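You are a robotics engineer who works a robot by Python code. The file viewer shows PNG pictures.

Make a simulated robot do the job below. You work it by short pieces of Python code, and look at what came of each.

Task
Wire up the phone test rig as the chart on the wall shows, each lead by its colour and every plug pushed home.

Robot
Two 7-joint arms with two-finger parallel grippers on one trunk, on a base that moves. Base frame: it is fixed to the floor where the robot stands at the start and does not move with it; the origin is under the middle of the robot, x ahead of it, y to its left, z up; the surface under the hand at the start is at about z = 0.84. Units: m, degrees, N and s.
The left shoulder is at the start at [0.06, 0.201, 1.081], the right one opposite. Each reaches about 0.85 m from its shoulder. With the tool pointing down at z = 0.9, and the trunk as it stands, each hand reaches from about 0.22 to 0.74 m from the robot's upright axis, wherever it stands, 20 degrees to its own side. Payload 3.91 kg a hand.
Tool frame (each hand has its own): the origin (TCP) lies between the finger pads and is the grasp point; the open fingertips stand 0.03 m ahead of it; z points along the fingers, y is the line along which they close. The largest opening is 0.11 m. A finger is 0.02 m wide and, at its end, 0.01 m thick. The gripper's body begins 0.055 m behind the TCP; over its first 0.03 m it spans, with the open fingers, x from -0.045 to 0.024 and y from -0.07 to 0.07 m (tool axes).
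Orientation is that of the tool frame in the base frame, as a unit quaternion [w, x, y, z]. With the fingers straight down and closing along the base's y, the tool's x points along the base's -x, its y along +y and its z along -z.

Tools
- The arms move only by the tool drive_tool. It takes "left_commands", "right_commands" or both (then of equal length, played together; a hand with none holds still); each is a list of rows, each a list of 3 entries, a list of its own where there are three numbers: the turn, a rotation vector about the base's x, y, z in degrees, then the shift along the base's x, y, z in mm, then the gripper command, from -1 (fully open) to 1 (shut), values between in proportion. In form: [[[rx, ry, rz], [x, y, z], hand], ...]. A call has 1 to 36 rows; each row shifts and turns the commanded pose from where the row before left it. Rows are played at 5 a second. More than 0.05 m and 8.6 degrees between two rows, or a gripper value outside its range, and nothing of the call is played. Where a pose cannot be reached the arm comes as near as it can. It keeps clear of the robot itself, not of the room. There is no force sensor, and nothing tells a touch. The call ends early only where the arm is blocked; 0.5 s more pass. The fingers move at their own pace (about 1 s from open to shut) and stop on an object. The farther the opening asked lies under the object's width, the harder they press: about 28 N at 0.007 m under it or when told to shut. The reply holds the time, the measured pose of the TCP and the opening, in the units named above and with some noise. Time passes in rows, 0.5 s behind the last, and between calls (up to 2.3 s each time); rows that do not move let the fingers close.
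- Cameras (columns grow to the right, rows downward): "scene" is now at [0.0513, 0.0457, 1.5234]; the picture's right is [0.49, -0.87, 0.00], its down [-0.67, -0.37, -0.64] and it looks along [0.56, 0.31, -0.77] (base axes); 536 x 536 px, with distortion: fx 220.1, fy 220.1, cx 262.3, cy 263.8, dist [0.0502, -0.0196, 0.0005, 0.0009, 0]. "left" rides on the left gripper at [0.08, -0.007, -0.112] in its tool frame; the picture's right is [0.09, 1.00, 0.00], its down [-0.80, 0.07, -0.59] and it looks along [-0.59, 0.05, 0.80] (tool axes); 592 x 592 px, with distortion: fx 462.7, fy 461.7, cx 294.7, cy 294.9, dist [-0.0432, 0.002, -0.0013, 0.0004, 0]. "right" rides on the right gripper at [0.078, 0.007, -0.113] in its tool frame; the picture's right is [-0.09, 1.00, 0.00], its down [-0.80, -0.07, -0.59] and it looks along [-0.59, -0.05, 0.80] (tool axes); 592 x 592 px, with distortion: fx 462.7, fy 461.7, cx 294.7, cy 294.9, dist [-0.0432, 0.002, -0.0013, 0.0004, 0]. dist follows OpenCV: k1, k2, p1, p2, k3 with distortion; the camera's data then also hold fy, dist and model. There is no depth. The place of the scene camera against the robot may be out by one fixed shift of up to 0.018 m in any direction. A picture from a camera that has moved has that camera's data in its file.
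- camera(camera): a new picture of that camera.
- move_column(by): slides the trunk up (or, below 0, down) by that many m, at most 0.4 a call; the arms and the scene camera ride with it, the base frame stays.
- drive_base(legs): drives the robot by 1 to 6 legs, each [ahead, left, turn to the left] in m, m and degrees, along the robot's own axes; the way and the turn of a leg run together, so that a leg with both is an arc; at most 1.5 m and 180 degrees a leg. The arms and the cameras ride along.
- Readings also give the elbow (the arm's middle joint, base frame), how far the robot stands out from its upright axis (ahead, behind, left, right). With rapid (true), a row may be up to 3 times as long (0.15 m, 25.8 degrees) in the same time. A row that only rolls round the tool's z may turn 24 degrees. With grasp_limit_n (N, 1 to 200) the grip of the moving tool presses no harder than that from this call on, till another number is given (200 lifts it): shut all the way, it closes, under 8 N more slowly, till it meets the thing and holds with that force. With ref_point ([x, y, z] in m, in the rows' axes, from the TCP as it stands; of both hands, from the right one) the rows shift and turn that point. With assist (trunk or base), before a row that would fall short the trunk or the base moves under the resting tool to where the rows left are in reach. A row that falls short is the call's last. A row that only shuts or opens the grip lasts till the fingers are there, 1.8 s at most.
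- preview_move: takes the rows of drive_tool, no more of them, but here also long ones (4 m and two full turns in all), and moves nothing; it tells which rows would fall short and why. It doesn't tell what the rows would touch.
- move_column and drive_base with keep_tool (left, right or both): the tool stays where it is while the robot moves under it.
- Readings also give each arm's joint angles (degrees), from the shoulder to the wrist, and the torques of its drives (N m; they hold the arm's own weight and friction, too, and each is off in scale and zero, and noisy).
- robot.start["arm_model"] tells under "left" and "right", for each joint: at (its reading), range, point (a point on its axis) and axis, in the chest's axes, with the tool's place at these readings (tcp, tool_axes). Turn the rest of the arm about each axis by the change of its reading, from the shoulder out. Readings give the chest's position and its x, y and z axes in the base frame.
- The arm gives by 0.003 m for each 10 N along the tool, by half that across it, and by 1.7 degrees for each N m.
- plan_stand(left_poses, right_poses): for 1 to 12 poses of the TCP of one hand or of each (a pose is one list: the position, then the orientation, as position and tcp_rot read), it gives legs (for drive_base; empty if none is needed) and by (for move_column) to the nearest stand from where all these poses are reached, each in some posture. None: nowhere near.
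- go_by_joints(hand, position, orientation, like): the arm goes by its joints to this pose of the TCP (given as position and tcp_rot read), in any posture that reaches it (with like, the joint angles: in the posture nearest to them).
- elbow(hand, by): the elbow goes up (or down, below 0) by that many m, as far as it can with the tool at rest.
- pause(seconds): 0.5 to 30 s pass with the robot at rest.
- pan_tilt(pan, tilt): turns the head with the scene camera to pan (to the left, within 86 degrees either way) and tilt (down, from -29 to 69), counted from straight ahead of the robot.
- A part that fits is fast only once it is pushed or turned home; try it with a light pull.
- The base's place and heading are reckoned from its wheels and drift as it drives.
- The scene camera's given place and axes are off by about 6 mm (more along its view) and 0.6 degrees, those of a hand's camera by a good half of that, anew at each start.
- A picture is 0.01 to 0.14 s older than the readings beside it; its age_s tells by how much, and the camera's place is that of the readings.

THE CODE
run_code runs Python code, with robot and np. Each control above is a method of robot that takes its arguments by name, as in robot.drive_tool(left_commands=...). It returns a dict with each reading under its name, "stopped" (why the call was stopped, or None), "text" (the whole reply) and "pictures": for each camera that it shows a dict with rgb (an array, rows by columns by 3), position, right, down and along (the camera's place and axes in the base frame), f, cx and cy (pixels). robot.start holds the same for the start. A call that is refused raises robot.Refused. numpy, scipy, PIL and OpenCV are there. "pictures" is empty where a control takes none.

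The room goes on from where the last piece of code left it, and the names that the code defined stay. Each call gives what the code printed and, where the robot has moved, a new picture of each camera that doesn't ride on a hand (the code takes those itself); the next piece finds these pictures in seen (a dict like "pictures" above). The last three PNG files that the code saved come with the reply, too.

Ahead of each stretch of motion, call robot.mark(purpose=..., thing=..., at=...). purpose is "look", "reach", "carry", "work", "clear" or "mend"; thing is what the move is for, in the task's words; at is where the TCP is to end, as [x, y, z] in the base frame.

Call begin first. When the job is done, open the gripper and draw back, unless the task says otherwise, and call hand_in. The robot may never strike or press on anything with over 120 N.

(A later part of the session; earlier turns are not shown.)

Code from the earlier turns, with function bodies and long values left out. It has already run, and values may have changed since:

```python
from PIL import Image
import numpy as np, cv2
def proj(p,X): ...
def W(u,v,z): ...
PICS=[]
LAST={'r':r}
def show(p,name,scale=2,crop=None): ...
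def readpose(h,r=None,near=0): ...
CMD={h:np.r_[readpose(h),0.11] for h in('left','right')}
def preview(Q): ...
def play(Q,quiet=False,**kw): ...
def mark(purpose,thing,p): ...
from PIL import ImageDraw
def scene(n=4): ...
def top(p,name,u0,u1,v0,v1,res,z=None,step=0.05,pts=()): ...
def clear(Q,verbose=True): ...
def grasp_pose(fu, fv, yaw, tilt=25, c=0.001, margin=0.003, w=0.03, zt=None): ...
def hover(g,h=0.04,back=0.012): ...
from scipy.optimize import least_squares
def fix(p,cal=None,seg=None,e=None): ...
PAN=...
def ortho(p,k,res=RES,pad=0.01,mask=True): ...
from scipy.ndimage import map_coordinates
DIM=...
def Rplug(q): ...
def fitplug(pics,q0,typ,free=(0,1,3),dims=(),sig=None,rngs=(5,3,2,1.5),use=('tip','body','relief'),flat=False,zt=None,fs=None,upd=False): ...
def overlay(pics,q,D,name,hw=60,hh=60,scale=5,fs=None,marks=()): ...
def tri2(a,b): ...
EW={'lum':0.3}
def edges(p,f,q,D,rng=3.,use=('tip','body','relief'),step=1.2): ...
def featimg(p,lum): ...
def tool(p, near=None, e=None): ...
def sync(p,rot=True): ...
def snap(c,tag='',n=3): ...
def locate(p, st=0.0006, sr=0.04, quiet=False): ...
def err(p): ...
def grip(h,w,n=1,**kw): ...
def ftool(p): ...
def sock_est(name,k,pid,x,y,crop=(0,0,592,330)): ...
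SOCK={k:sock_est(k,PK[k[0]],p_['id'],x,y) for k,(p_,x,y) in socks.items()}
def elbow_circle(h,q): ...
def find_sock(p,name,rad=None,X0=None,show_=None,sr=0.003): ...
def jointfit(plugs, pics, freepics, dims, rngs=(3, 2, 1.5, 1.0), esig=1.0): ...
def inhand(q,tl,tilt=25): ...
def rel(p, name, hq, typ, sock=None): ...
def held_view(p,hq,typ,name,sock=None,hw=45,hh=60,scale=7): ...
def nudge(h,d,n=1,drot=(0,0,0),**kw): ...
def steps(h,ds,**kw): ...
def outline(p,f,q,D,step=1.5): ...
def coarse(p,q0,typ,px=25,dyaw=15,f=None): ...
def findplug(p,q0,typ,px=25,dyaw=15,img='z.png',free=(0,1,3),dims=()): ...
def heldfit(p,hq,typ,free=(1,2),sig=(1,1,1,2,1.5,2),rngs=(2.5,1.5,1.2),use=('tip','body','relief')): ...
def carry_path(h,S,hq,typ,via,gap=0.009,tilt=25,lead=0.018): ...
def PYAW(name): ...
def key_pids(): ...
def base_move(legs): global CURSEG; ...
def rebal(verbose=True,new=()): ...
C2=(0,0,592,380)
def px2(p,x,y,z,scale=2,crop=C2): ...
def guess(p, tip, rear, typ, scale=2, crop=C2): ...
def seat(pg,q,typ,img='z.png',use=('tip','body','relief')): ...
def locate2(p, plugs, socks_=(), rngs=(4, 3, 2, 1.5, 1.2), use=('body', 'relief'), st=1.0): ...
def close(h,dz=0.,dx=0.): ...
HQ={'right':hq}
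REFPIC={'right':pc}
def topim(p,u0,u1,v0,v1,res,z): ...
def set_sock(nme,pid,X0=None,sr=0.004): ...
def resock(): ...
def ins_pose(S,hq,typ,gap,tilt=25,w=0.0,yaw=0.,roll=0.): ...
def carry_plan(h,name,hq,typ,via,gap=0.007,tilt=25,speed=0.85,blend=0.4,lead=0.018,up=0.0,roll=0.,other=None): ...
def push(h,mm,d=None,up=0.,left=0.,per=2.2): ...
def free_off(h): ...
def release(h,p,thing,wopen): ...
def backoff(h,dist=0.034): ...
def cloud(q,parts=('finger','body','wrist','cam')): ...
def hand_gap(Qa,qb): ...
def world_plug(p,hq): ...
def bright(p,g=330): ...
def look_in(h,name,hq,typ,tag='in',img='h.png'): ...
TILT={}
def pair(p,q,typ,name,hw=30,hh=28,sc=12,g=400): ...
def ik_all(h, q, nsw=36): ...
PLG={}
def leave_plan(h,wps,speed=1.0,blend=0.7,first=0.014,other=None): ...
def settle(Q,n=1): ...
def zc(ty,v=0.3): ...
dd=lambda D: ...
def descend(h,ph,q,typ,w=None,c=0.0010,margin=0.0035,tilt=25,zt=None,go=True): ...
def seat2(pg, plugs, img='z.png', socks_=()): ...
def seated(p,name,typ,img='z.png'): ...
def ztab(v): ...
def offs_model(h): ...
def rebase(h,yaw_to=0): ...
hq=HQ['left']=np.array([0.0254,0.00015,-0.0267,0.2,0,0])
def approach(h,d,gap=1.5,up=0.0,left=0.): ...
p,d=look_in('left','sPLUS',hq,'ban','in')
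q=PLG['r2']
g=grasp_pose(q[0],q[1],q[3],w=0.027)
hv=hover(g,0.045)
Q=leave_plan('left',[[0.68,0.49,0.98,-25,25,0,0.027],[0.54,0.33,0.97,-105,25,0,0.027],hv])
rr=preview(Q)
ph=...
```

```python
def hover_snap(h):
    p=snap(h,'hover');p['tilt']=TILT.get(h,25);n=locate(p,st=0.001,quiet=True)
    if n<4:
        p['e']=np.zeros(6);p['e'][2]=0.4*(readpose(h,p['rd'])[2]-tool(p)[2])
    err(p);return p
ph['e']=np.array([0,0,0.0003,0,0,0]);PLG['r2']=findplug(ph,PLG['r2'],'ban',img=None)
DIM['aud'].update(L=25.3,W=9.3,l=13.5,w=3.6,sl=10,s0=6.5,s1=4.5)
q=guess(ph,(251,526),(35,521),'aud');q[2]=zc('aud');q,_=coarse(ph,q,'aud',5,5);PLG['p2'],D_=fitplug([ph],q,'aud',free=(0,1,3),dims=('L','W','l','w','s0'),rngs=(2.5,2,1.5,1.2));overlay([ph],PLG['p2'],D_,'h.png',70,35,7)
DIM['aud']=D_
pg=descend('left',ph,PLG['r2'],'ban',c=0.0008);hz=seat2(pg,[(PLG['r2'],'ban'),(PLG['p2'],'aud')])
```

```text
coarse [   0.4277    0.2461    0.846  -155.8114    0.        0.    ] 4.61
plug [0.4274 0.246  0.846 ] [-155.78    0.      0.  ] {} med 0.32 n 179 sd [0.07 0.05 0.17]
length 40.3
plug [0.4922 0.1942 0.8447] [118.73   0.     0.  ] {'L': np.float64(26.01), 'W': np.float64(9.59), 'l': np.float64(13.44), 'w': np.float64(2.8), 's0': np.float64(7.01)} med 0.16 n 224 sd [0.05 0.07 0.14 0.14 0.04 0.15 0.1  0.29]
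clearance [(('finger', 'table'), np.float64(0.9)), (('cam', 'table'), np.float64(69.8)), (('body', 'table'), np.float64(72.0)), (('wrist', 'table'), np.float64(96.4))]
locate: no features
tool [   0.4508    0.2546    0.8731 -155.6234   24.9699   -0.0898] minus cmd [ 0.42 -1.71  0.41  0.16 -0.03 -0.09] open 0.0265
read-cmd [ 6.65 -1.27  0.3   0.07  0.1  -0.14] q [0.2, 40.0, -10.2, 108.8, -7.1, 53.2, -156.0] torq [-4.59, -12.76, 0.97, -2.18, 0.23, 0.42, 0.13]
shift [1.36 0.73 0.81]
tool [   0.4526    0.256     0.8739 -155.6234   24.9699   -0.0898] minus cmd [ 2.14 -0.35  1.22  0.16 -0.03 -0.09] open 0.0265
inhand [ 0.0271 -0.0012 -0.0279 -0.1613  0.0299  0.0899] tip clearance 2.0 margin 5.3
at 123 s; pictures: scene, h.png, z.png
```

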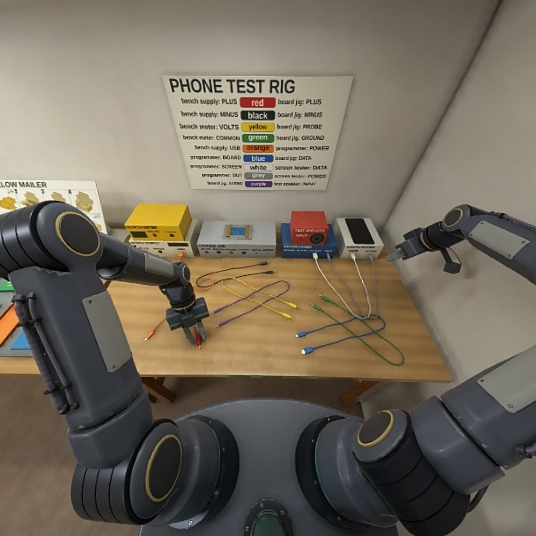

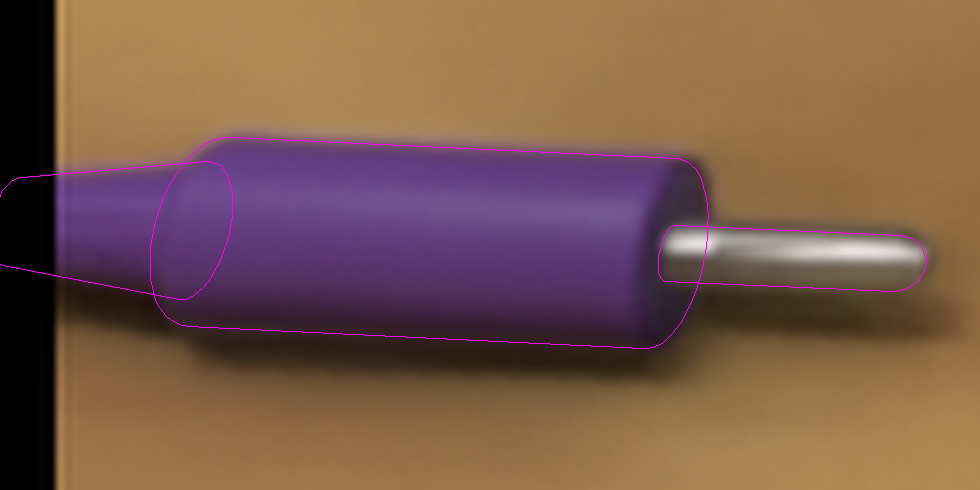

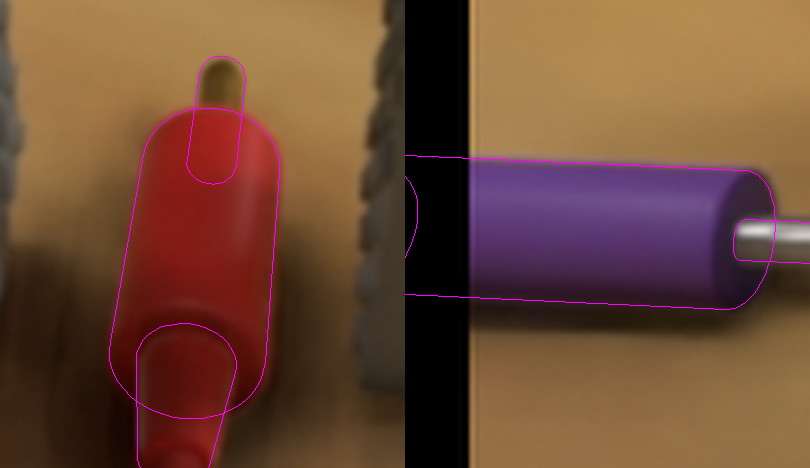

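```python
DIM['aud'].update(L=25.6,W=9.5,l=13.6,w=3.4,s0=6.9)
pc=close('left',-0.001,0.0015);REFPIC['left']=pc
def seat_closed(pc,q,ty,others,px=12):
    # the held plug may only have slid sideways; the other plugs stand still
    q1,_=coarse(pc,others[0][0],others[0][1],px=px,dyaw=0);pc['e']=pc.get('e',np.zeros(6))+np.r_[W(*(others[0][0][:3]-q1[:3])),0,0,0]
    tl=tool(pc);h_=inhand(q,tl);q2=q.copy();q2[:2]-=h_[1]*np.array([-np.sin(np.radians(q[3])),np.cos(np.radians(q[3]))])
    locate2(pc,others,(),rngs=(3,2,1.5,1.2),st=1.0);return inhand(q,tool(pc))
h_=seat_closed(pc,PLG['r2'],'ban',[(PLG['p2'],'aud')]);print(h_)
hq=heldfit(pc,[h_[0],0.0001,h_[2],0,0,0],'ban');HQ['left']=hq
rebase('left');c0=CMD['left']
Q,t_=carry_plan('left','jPLUS',hq,'ban',[c0+[0.003,0.002,0.03,4,0,0,0],[0.56,0.27,0.97,-80,25,0,0],[0.68,0.28,0.93,-12,25,0,0]],speed=1.0,blend=0.8,gap=0.007);clear(Q['left']);rr=preview(Q)
if 'every row' in rr['text']:
    mark('carry','red lead plug to board jig PLUS',t_)
    r=play(Q,quiet=True);p,d=look_in('left','jPLUS',hq,'ban','pre');h2=heldfit(p,hq,'ban',free=(1,2,3,4));print(r['left_joint angles'])
```

```text
open 0.0105
shift [-0.47 -0.44 -0.82]
tool [   0.45      0.2538    0.8725 -155.6076   24.9853   -0.2338] minus cmd [ 0.92 -1.92  0.81  0.18 -0.01 -0.23] open 0.0105
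[ 0.0238 -0.0021 -0.0265 -0.1771  0.014   0.2339]
plug [ 0.0238 -0.0002 -0.0264] [0. 0. 0.] {} med 0.42 n 180 sd [0.03 0.05]
rebase [4.  0.4 0. ]
clearance [(('finger', 'table'), np.float64(11.4)), (('finger', 'jig'), np.float64(22.3)), (('body', 'met'), np.float64(29.1)), (('finger', 'sup'), np.float64(48.0))]
24 rows: every row is in reach
locate 76 16 rms 0.12 e [-0.88  0.74  1.01] [ 0.011 -0.007  0.04 ]
tip-socket: in -6.22 left 0.97 up 1.90 angles [-0.27 -0.21 -0.07]
  minus cmd [ 0.88  0.94  2.04  0.05 -0.21 -0.07] torq [-7.38, -17.51, -2.16, -4.79, 0.19, -0.37, 0.14] open 0.0105 t 130.4
plug [ 0.0238  0.0001 -0.0268] [ 0.33 -1.33  0.  ] {} med 0.43 n 179 sd [0.05 0.07 0.13 0.31]
[-19.4, 61.0, -44.2, 73.8, 37.5, 31.2, -30.6]
at 130 s; pictures: scene, h.png
```

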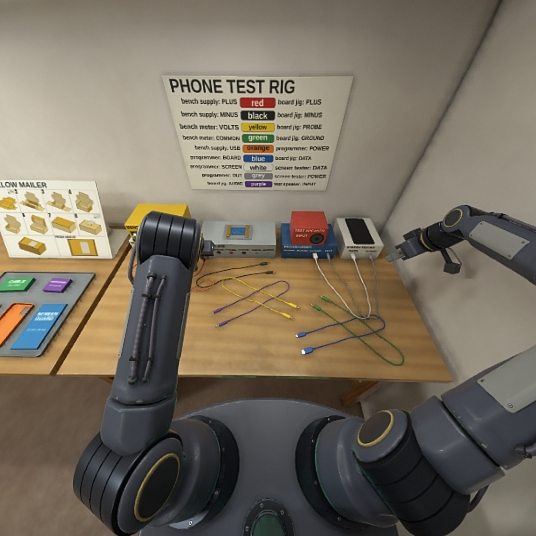

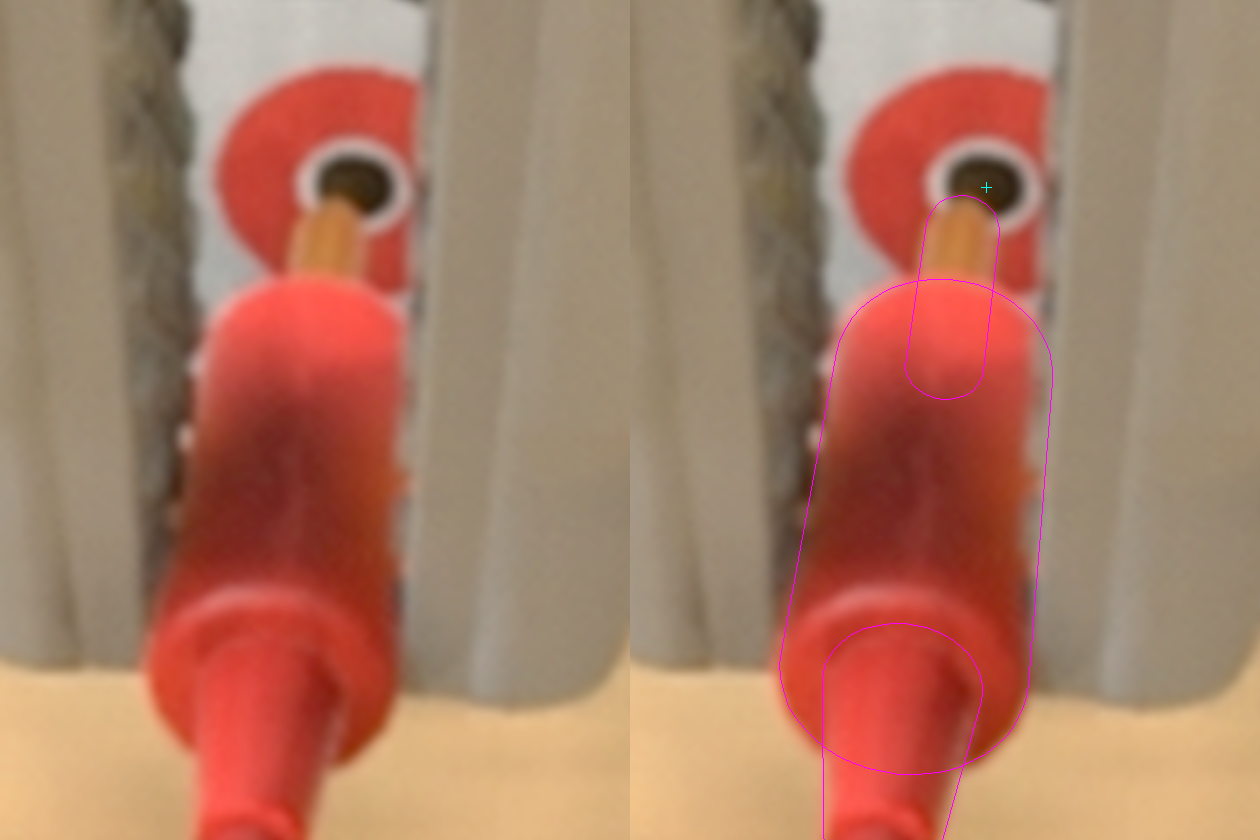

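```python
def sizefit(p,hq,typ,dims=('W','s0','s1')):
    p['hm']=np.full((592,592),255,np.uint8)
    h2,_=fitplug([p],hq,typ,free=(0,1,2,3,4),sig=[30,3,30,2,3,2],rngs=(2.5,1.5,1.2),fs=[ftool(p)]);p.pop('hm');return h2
def ecc_scale(pa,ha,pb,hb,typ):
    # similarity between the rear ends of two held plugs
    out=[]
    for p_,h_ in((pa,ha),(pb,hb)):
        c=proj(ftool(p_),W(*(h_[:3]+[-DIM[typ]['L']/1000-0.003,0,0])))[0];I=p_['rgb'].astype(np.float32)+6;ch=I/I.sum(2,keepdims=True)
        out.append((c,ch))
    (ca,A),(cb,Bm)=out;yy,xx=np.mgrid[-20:8.1:0.5,-24:24.1:0.5]
    smp=lambda I,c,x:np.stack([map_coordinates(I[...,k],[c[1]+x[1]+yy*(1+x[2]),c[0]+x[0]+xx*(1+x[2])],order=3) for k in range(3)],-1)
    T=smp(A,ca,[0,0,0])
    def fun(x):
        S_=smp(Bm,cb,x).reshape(-1,3);M=np.c_[S_[:,[0,2]],np.ones(len(S_))];t=T.reshape(-1,3)[:,[0,2]];return (M@np.linalg.lstsq(M,t,rcond=None)[0]-t).ravel()
    o=least_squares(fun,[0,0,0],x_scale=[1,1,0.03],diff_step=None);return o.x
h_r1=np.array([0.0254,0.00015,-0.0267,0.2,0,0])
a_=sizefit(PICS[67],h_r1,'ban');b_=sizefit(p,hq,'ban');print((b_-a_)[:3]*1000)
print(ecc_scale(PICS[67],h_r1,p,hq,'ban'))
```

```text
plug [ 0.0315  0.0004 -0.0304] [-0.23  5.67  0.  ] {} med 0.38 n 188 sd [0.74 0.07 0.47 0.18 0.64]
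plug [ 0.0303  0.0003 -0.0307] [-0.19  5.17  0.  ] {} med 0.36 n 189 sd [0.66 0.06 0.43 0.15 0.54]
[-1.2048 -0.0559 -0.2554]
[0.564  0.0368 0.002 ]
at 130 s; pictures: none, as the robot has not moved
```

```python
hq=HQ['left']=np.array([0.0246,0.0001,-0.0269,0.2,0,0]);d=rel(p,'jPLUS',hq,'ban')
mark('work','push the red lead into board jig PLUS',CMD['left']+[0.020,0,0,0,0,0,0])
r=approach('left',d,gap=1.7,up=0.0);p,d=look_in('left','jPLUS',hq,'ban','near')
```

```text
tip-socket: in -5.41 left 1.28 up 1.44 angles [-0.27 -0.21 -0.07]
locate 77 16 rms 0.13 e [0.2  0.83 2.5 ] [ 0.129 -0.027  0.043]
tip-socket: in -3.18 left -0.81 up -0.23 angles [-0.32 -0.26 -0.09]
  minus cmd [-0.58  0.17  1.85 -0.   -0.26 -0.09] torq [-7.11, -17.32, -2.18, -5.5, 0.21, -0.33, 0.2] open 0.0105 t 131.3
at 131 s; pictures: scene, h.png
```

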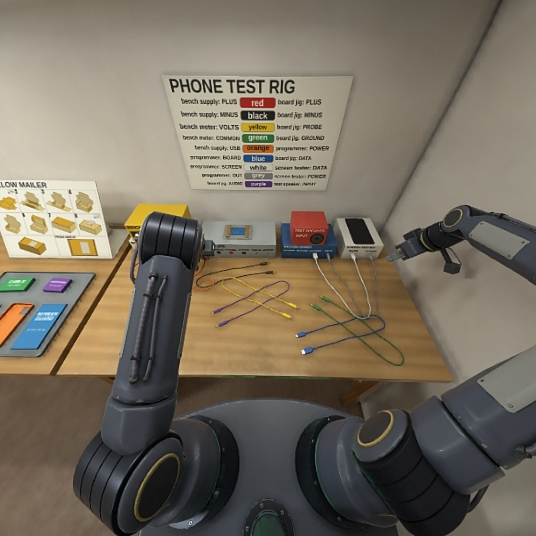

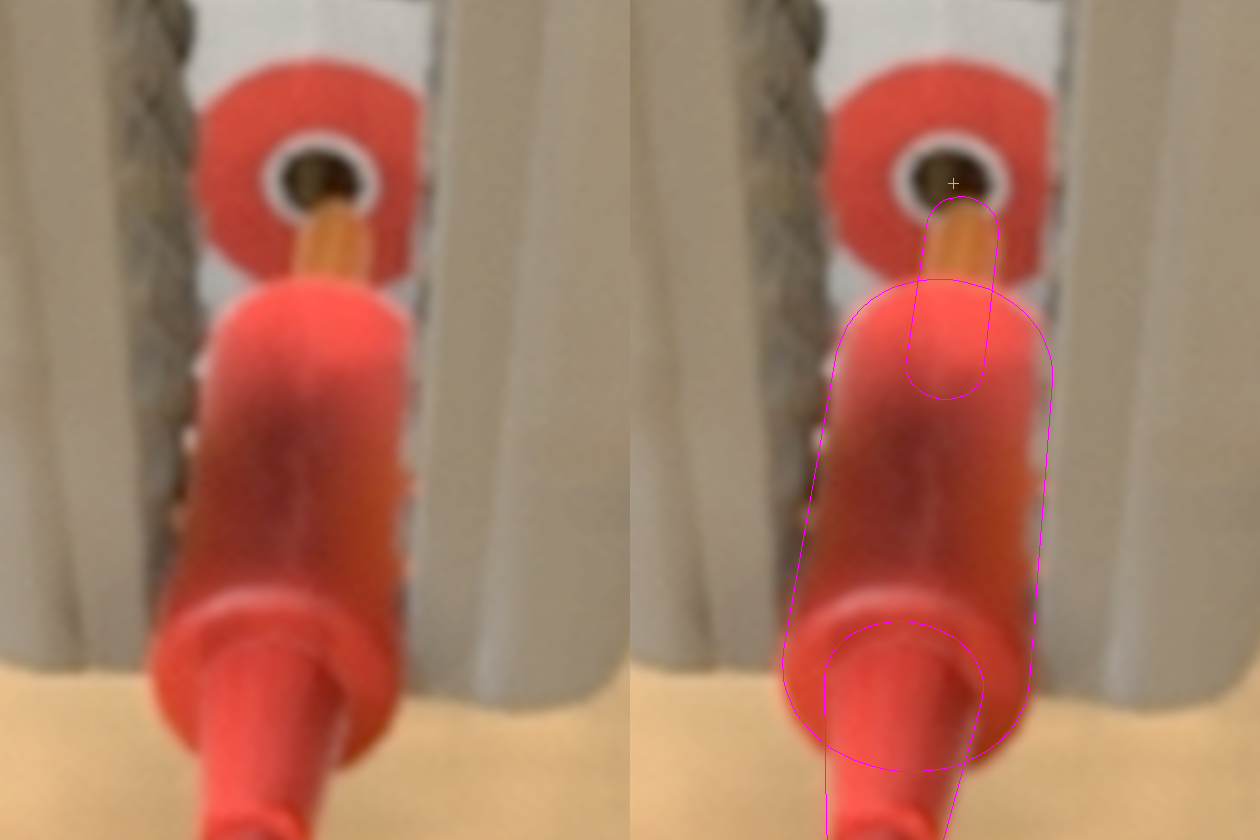

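```python
r=steps('left',[[1.0,0.7,0.4],[1.8,0,0],[2.4,0,0],[2.6,0,0],[2.6,0,0]]);p,d=look_in('left','jPLUS',hq,'ban','in','z.png')
def lag(h,p): return (free_off(h)[0]-(tool(p)-p['cmd'])[0])*1000
if d[0]>2.0:
    r=push('left',14.5-d[0]+6.3-lag('left',p),per=3);p,d=look_in('left','jPLUS',hq,'ban','in');print('lag',lag('left',p))
```

```text
locate 78 18 rms 0.18 e [0.31 1.74 2.09] [ 0.06  -0.028  0.102]
tip-socket: in 7.24 left 0.28 up 0.78 angles [-0.22 -0.58 -0.07]
  minus cmd [-0.4   0.48  2.67  0.09 -0.58 -0.07] torq [-7.6, -18.16, -1.91, -6.26, 0.46, -0.87, 0.1] open 0.0105 t 132.7
locate 79 16 rms 0.10 e [0.32 2.09 0.71] [ 0.038 -0.016 -0.019]
tip-socket: in 14.01 left 0.21 up 0.14 angles [-0.2  -1.47 -0.02]
  minus cmd [-6.94  0.37  2.63  0.12 -1.47 -0.02] torq [-9.8, -19.41, -1.3, -10.86, 1.24, -3.26, 0.15] open 0.0105 t 134.0
lag 6.362265997146621
at 134 s; pictures: scene, z.png, h.png
```

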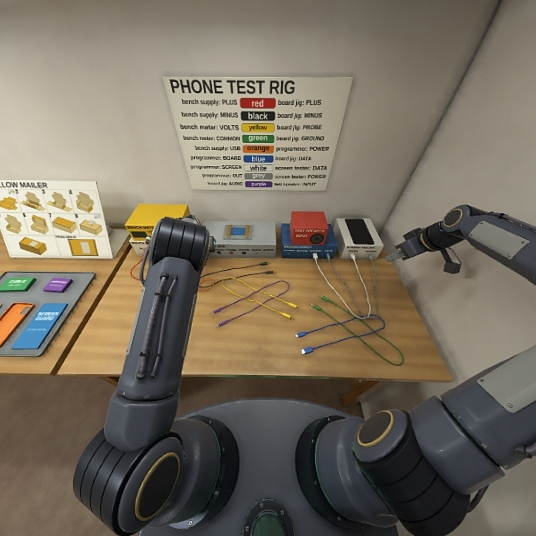

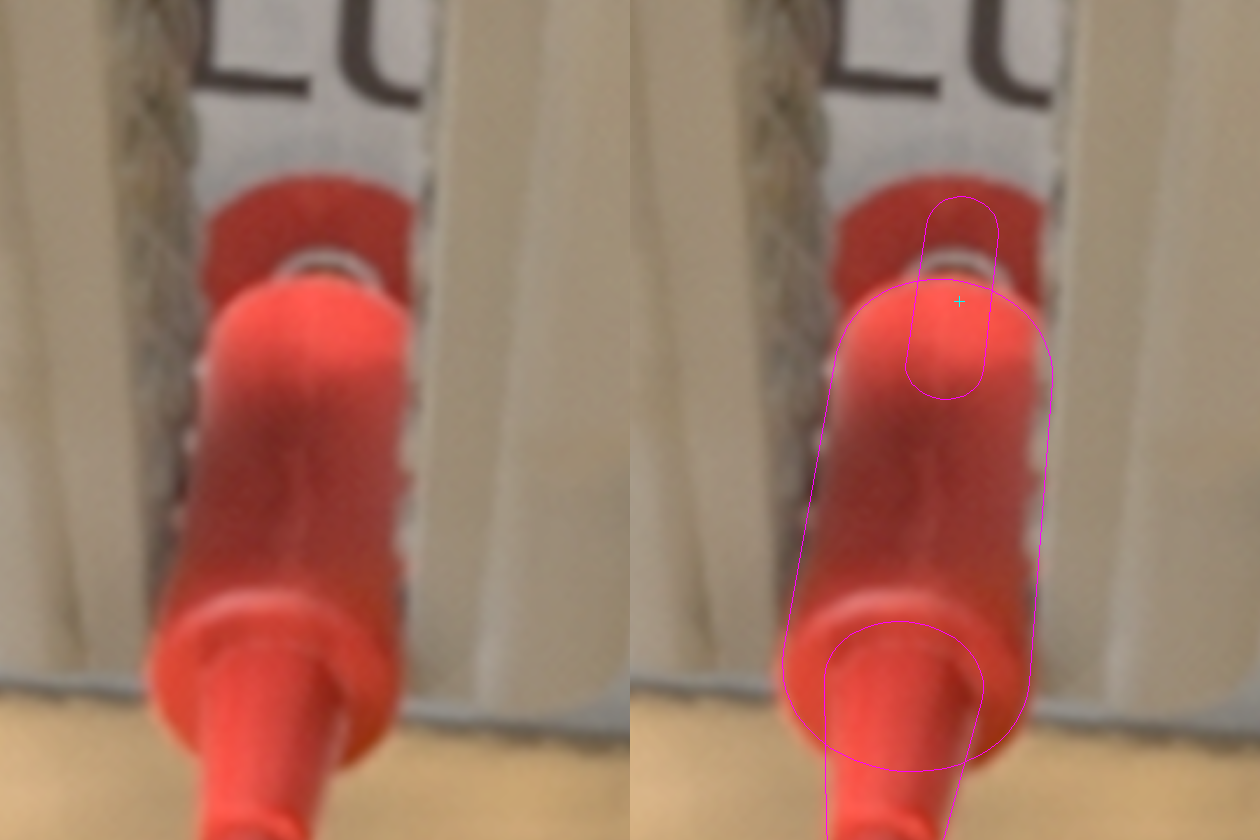

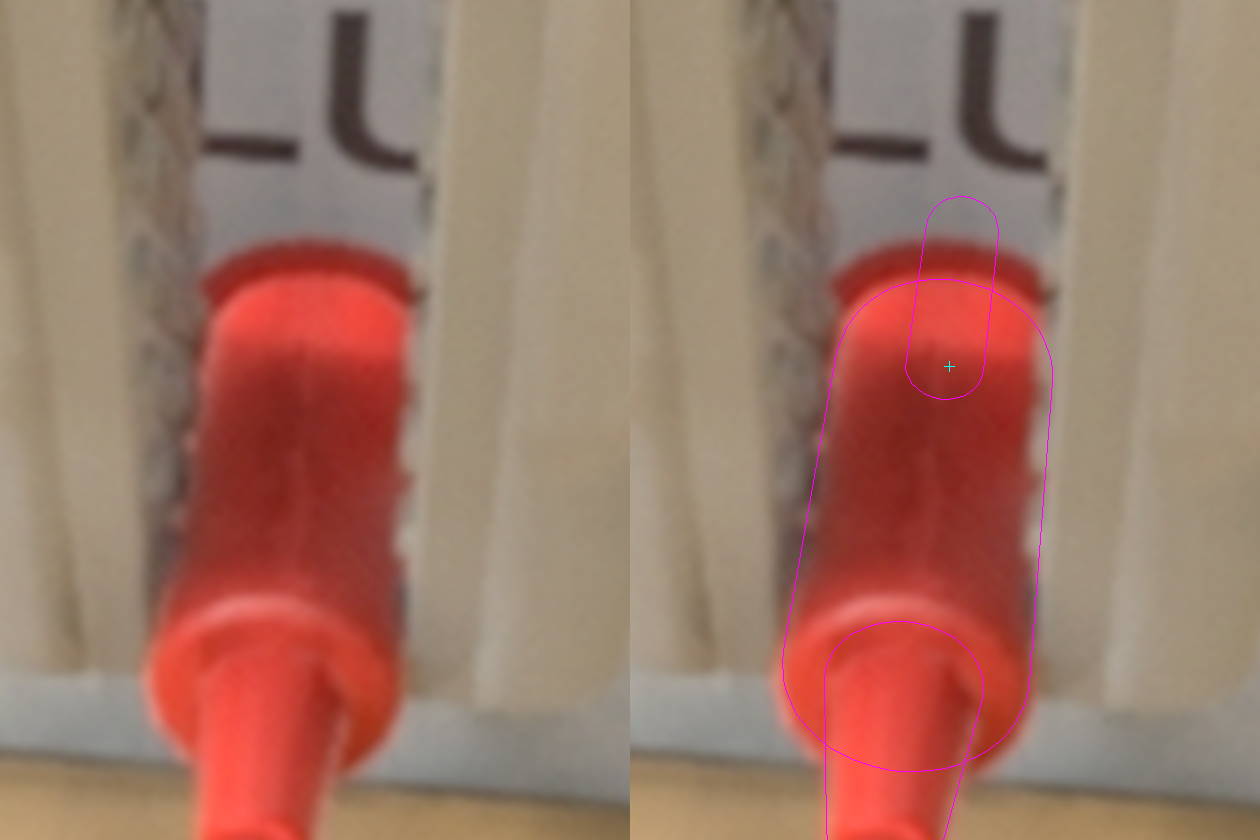

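```python
r=steps('left',[[1.5,0,0.9]]);p,d=look_in('left','jPLUS',hq,'ban','in');print('lag',lag('left',p))
```

```text
locate 80 17 rms 0.13 e [0.47 1.25 1.07] [ 0.02  -0.032  0.049]
tip-socket: in 14.01 left 0.24 up -0.01 angles [-0.26 -2.13 -0.06]
  minus cmd [-8.12  0.46  2.02  0.06 -2.13 -0.06] torq [-11.12, -22.0, -1.93, -13.21, 1.58, -4.48, 0.17] open 0.0105 t 134.5
lag 7.53880954579933
at 134 s; pictures: scene, h.png
```

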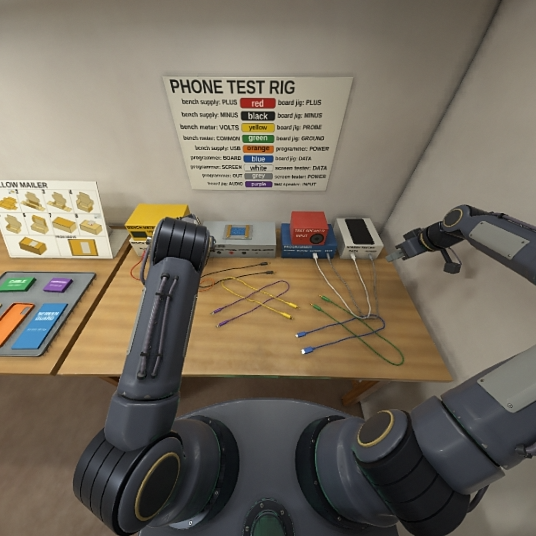

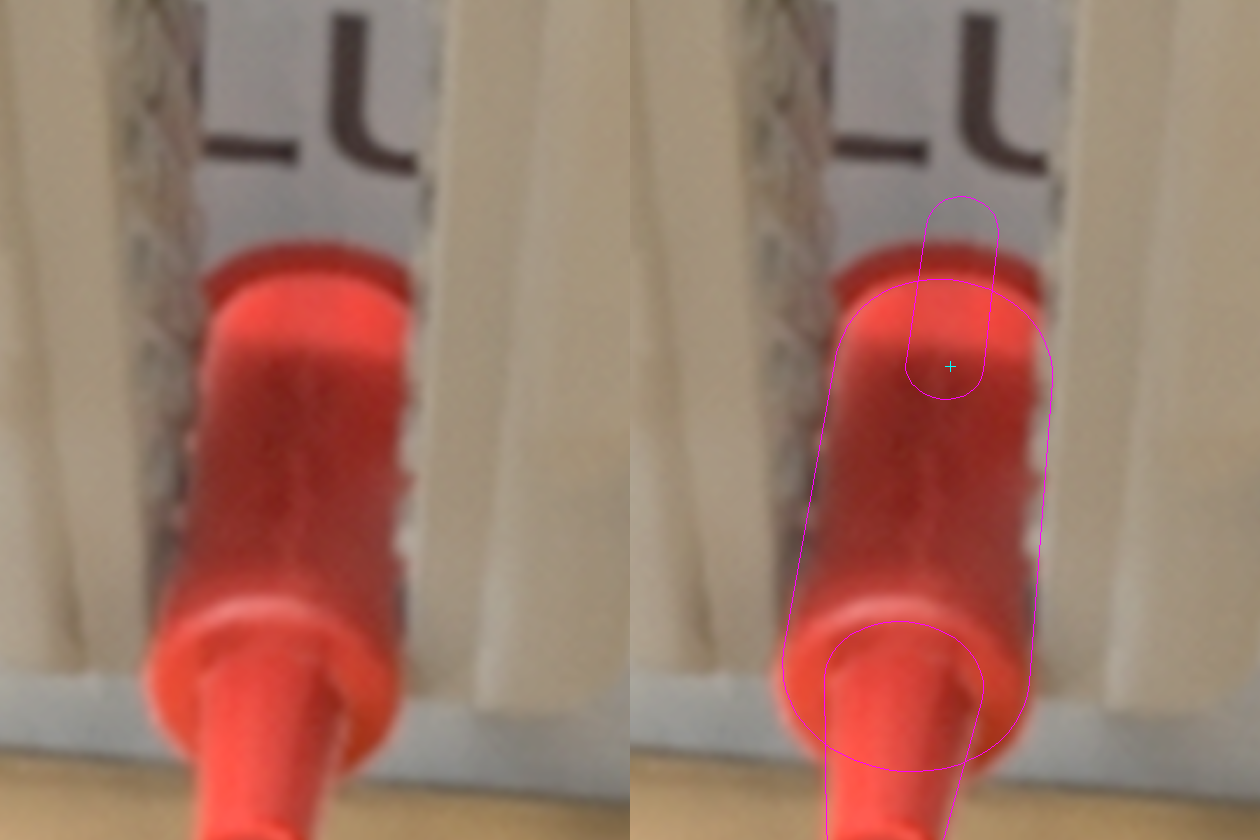

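```python
release('left',p,'red lead plug in board jig PLUS',0.024)
Q=leave_plan('left',[[0.62,0.33,1.06,12,15,0,0.028]]);clear(Q['left'])
mark('reach','orange lead, small USB plug',[0.47,0.405,0.872])
r=play(Q);pa=snap('left','retreat');locate(pa,st=0.001);show(pa,'l.png',2,C2)
S2=scene();top(S2,'top.png',0.33,0.86,-0.5,0.62,0.0008)
```

```text
clearance [(('finger', 'jig'), np.float64(8.2)), (('body', 'met'), np.float64(16.4)), (('finger', 'sup'), np.float64(30.0)), (('finger', 'table'), np.float64(41.4))]
t 138.0 left read [ 0.6246  0.3297  1.0601 11.7324 14.7934  0.0265] cmd [ 0.62   0.33   1.06  12.    15.     0.     0.028] open 0.0284 q [-43.9, 39.0, -70.6, 91.4, 23.8, 52.9, -16.8]
locate 81 54 rms 0.06 e [-0.47 -0.69  1.12] [ 0.02   0.    -0.063]
at 138 s; pictures: scene, l.png, top.png
```

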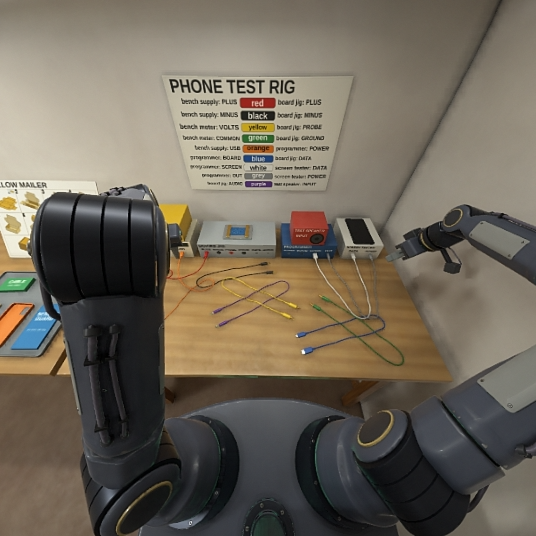

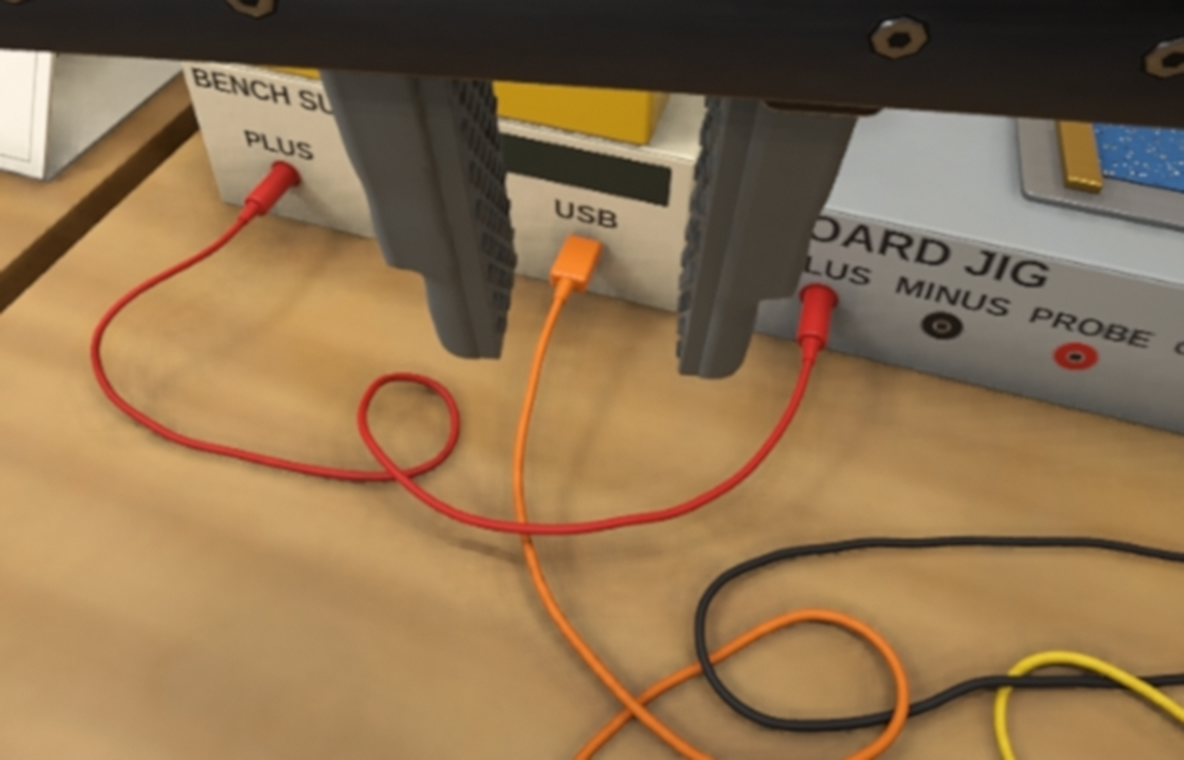

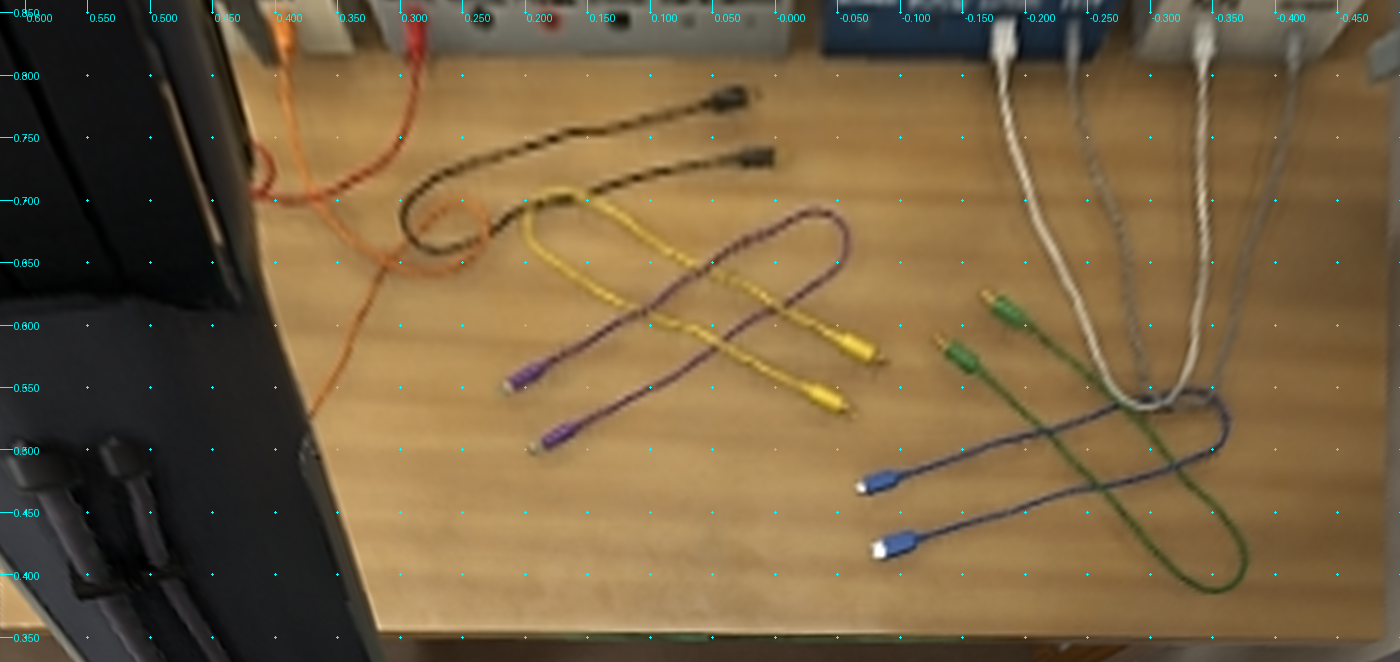

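```python
EW.update(ch=0.5,rgb=0.6)
p29=PICS[29];q=guess(p29,(1045,507),(915,548),'ban');q[2]=zc('ban',0.04);q,_=coarse(p29,q,'ban',6,6);PLG['b1'],_=fitplug([p29,PICS[42]],q,'ban',free=(0,1,3),rngs=(3,2,1.5,1.2))
overlay([p29,PICS[42]],PLG['b1'],DIM['ban'],'z.png',55,35,6)
im,m,f=ortho(PICS[29],'jig',res=0.0002,pad=0.015);I=Image.fromarray(im);d_=ImageDraw.Draw(I)
for z in(0.914,0.916,0.918,0.920): y=(PAN['jig'][3]+0.015-z)/0.0002;d_.line([(1480,y),(1500,y)],fill='cyan');d_.text((1505,y-5),str(z),fill='cyan')
I.crop((1300,0,1745,160)).resize((1335,480)).save('o.png')
def grasp_pose2(q,tilt,roll,c=0.0008,margin=0.0035,w=0.022):
    th=np.radians(tilt);R0=Rplug([0,0,0,q[3],0,roll]);face=np.r_[q[:3]];fr=0.01*np.cos(th)+0.03*np.sin(th)+margin;dn=0.01*abs(np.sin(th))+0.03*np.cos(th)
    ro=np.radians(abs(roll));below=(q[2]-ztab(q[1])-c-(w/2+0.007)*np.sin(ro))/np.cos(ro)
    return np.r_[face+R0@np.array([-fr,0,dn-below]),q[3],tilt,roll,w],below
for tl_,ro in((10,4),(8,3),(12,4),(5,0)):
    g,bel=grasp_pose2(PLG['b1'],tl_,ro);print(tl_,ro,np.round(g,4),'below axis',round(bel*1000,1),'reach',round(elbow_circle('left',g)[0],3));clear(g)
    gi=ins_pose(SOCK['jMINUS'],inhand(np.r_[PLG['b1'][:5],ro],g,tl_),'ban',-0.0145,tilt=tl_,w=0.022);print('   ins',round(elbow_circle('left',gi+[0.006,0,0,0,0,0,0])[0],3));clear(gi)
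```

```text
length 40.8
plug [0.7737 0.0316 0.8458] [-78.46   0.     0.  ] {} med 0.12 n 255 sd [0.05 0.08 0.18]
10 4 [  0.7681   0.0494   0.8736 -78.4606  10.       4.       0.022 ] below axis 3.5 reach 0.609
clearance [(('finger', 'table'), np.float64(0.5)), (('finger', 'jig'), np.float64(3.9)), (('body', 'jig'), np.float64(9.2)), (('wrist', 'jig'), np.float64(48.7))]
   ins 0.601
clearance [(('finger', 'jig'), np.float64(2.6)), (('finger', 'table'), np.float64(28.4)), (('body', 'jig'), np.float64(40.4)), (('body', 'sup'), np.float64(49.9))]
8 3 [  0.7688   0.0485   0.8731 -78.4606   8.       3.       0.022 ] below axis 3.8 reach 0.616
clearance [(('finger', 'table'), np.float64(0.6)), (('finger', 'jig'), np.float64(3.4)), (('body', 'jig'), np.float64(9.0)), (('wrist', 'jig'), np.float64(48.5))]
   ins 0.609
clearance [(('finger', 'jig'), np.float64(2.6)), (('finger', 'table'), np.float64(28.1)), (('body', 'jig'), np.float64(39.1)), (('body', 'sup'), np.float64(49.0))]
12 4 [  0.7679   0.0503   0.8737 -78.4606  12.       4.       0.022 ] below axis 3.5 reach 0.605
clearance [(('finger', 'table'), np.float64(0.5)), (('finger', 'jig'), np.float64(4.1)), (('body', 'jig'), np.float64(8.2)), (('wrist', 'jig'), np.float64(47.6))]
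   ins 0.593
clearance [(('finger', 'jig'), np.float64(2.6)), (('finger', 'table'), np.float64(28.4)), (('body', 'jig'), np.float64(41.6)), (('body', 'sup'), np.float64(50.6))]
5 0 [  0.7705   0.0473   0.8719 -78.4606   5.       0.       0.022 ] below axis 4.7 reach 0.632
clearance [(('finger', 'table'), np.float64(0.7)), (('finger', 'jig'), np.float64(2.1)), (('body', 'jig'), np.float64(6.6)), (('body', 'pro'), np.float64(43.7))]
   ins 0.621
clearance [(('finger', 'jig'), np.float64(2.3)), (('finger', 'table'), np.float64(27.1)), (('body', 'jig'), np.float64(36.8)), (('body', 'sup'), np.float64(47.4))]
at 138 s; pictures: z.png, o.png
```

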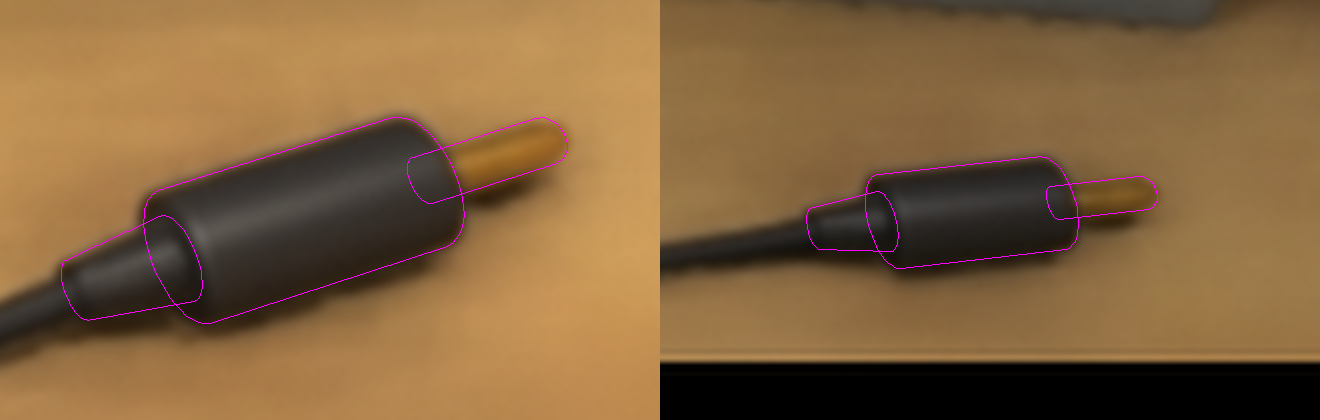

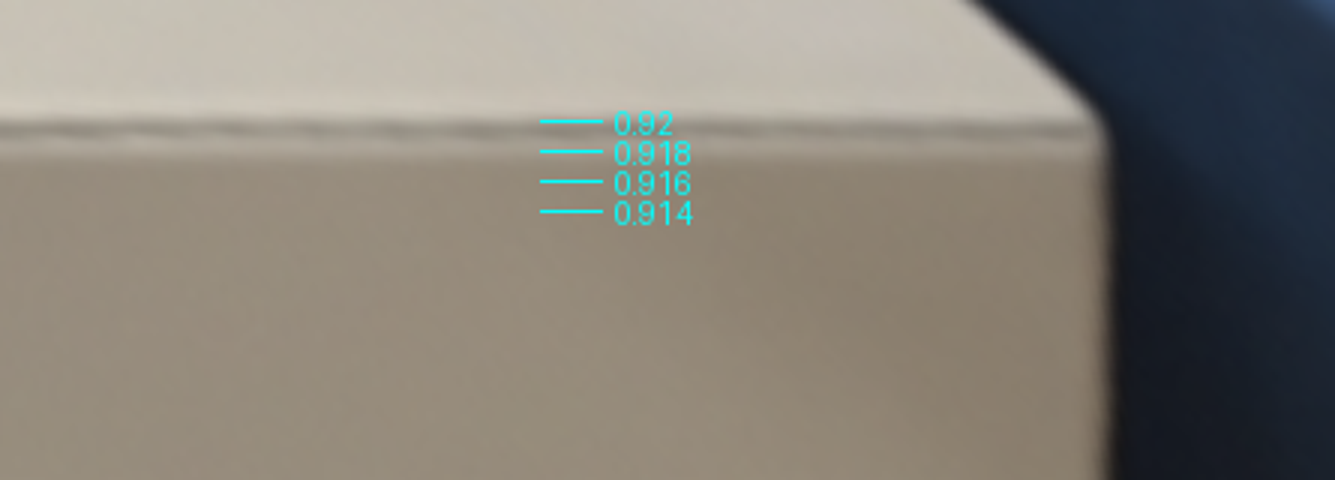

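```python
ps=scene(6);show(ps,'s.png',2)
top(ps,'t.png',0.33,0.84,-0.45,0.62,0.0008)
print(LAST['r']['text'])
```

```text
t: 138.0
left_position: [0.4518, 0.5428, 1.0601]
left_tcp_rot: [0.123, -0.291, 0.948, 0.038]
left_opening: 0.0284
left_joint angles: [-43.9, 39.0, -70.6, 91.4, 23.8, 52.9, -16.8]
left_joint torques: [-4.99, -9.32, -2.07, -5.13, 0.2, -0.36, 0.18]
left_elbow: [0.2161, 0.2976, 1.3807]
right_position: [0.7528, -0.1012, 1.0211]
right_tcp_rot: [0.201, -0.391, 0.894, 0.086]
right_opening: 0.0255
right_joint angles: [49.0, 32.4, 36.3, 78.9, -23.9, 50.6, -38.4]
right_joint torques: [-4.87, -15.27, 4.43, -5.91, 0.14, -0.12, 0.12]
right_elbow: [0.4108, -0.2519, 1.3037]
left joints allow a turn about the tool's z of: [190.0, -220.0]
trunk travel left (down, up): [-0.525, 0.065]
robot x, y, heading: [0.0773, 0.0752, 23.2]
stands out: [0.583, 0.287, 0.345, 0.511]
chest position: [0.079, 0.0738, 1.0836]
chest axes: [[0.9221, 0.387, -0.001], [-0.387, 0.9221, 0.0004], [0.0011, 0.0, 1.0]]
head pan, tilt: [0.0, 48.1]
at 138 s; pictures: s.png, t.png
```

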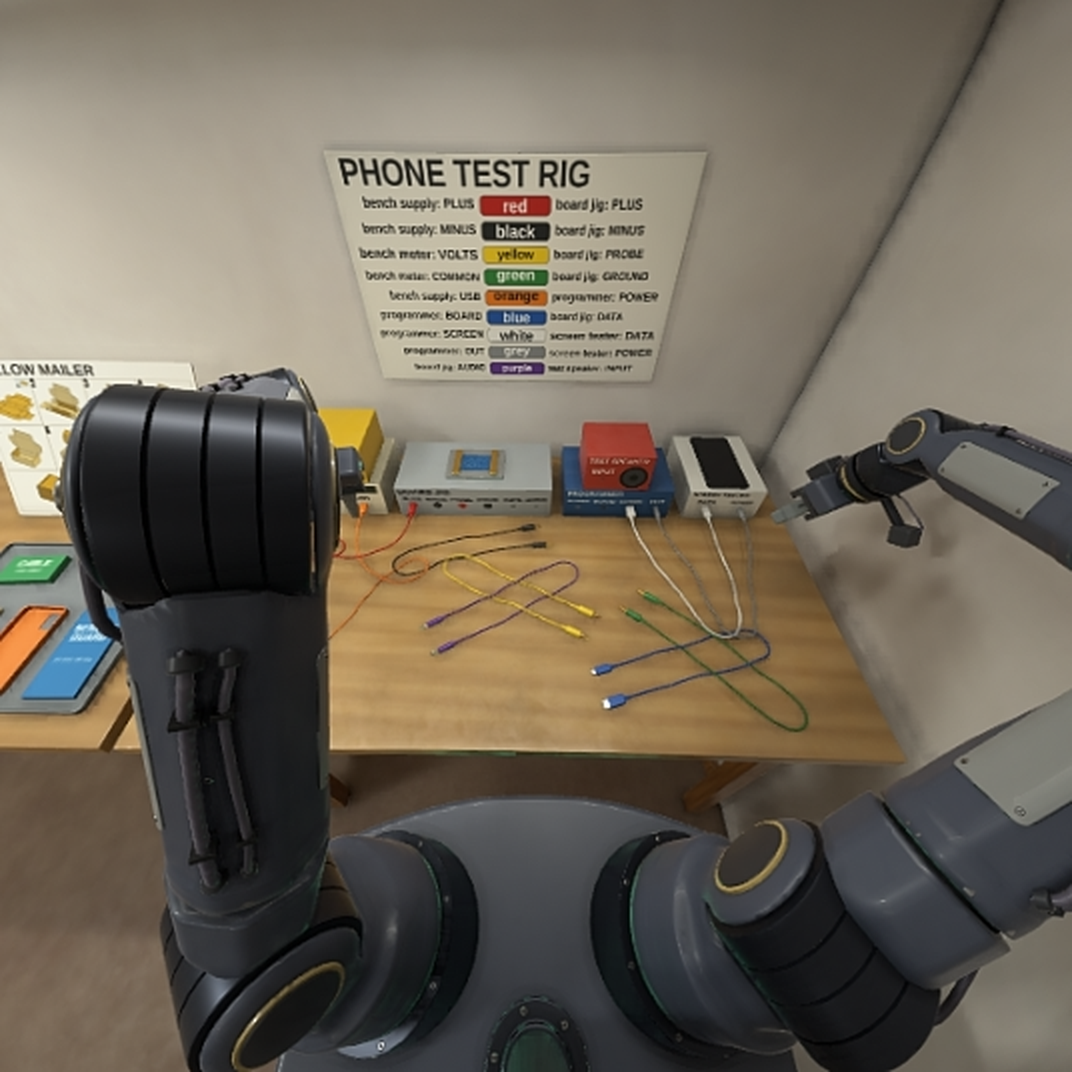

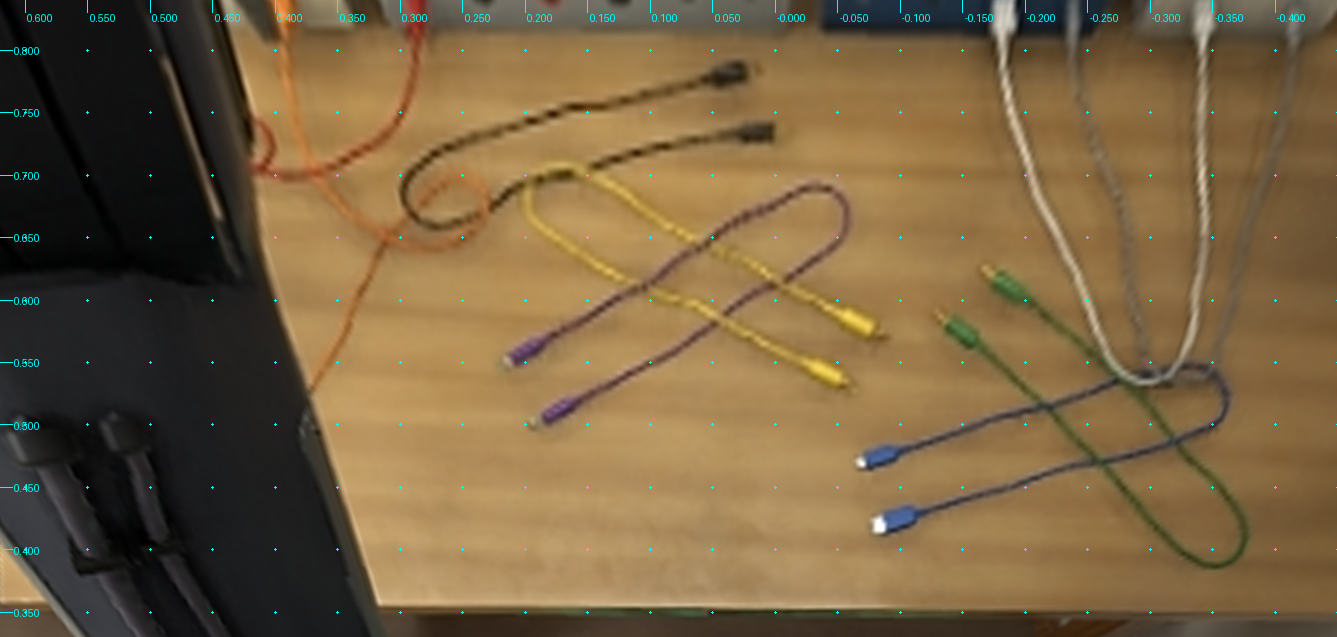

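```python
p=snap('left','look',5);show(p,'h.png',2)
top(fix(p),'t.png',0.52,0.82,0.05,0.5,0.0004)
```

```text
at 138 s; pictures: h.png, t.png
```

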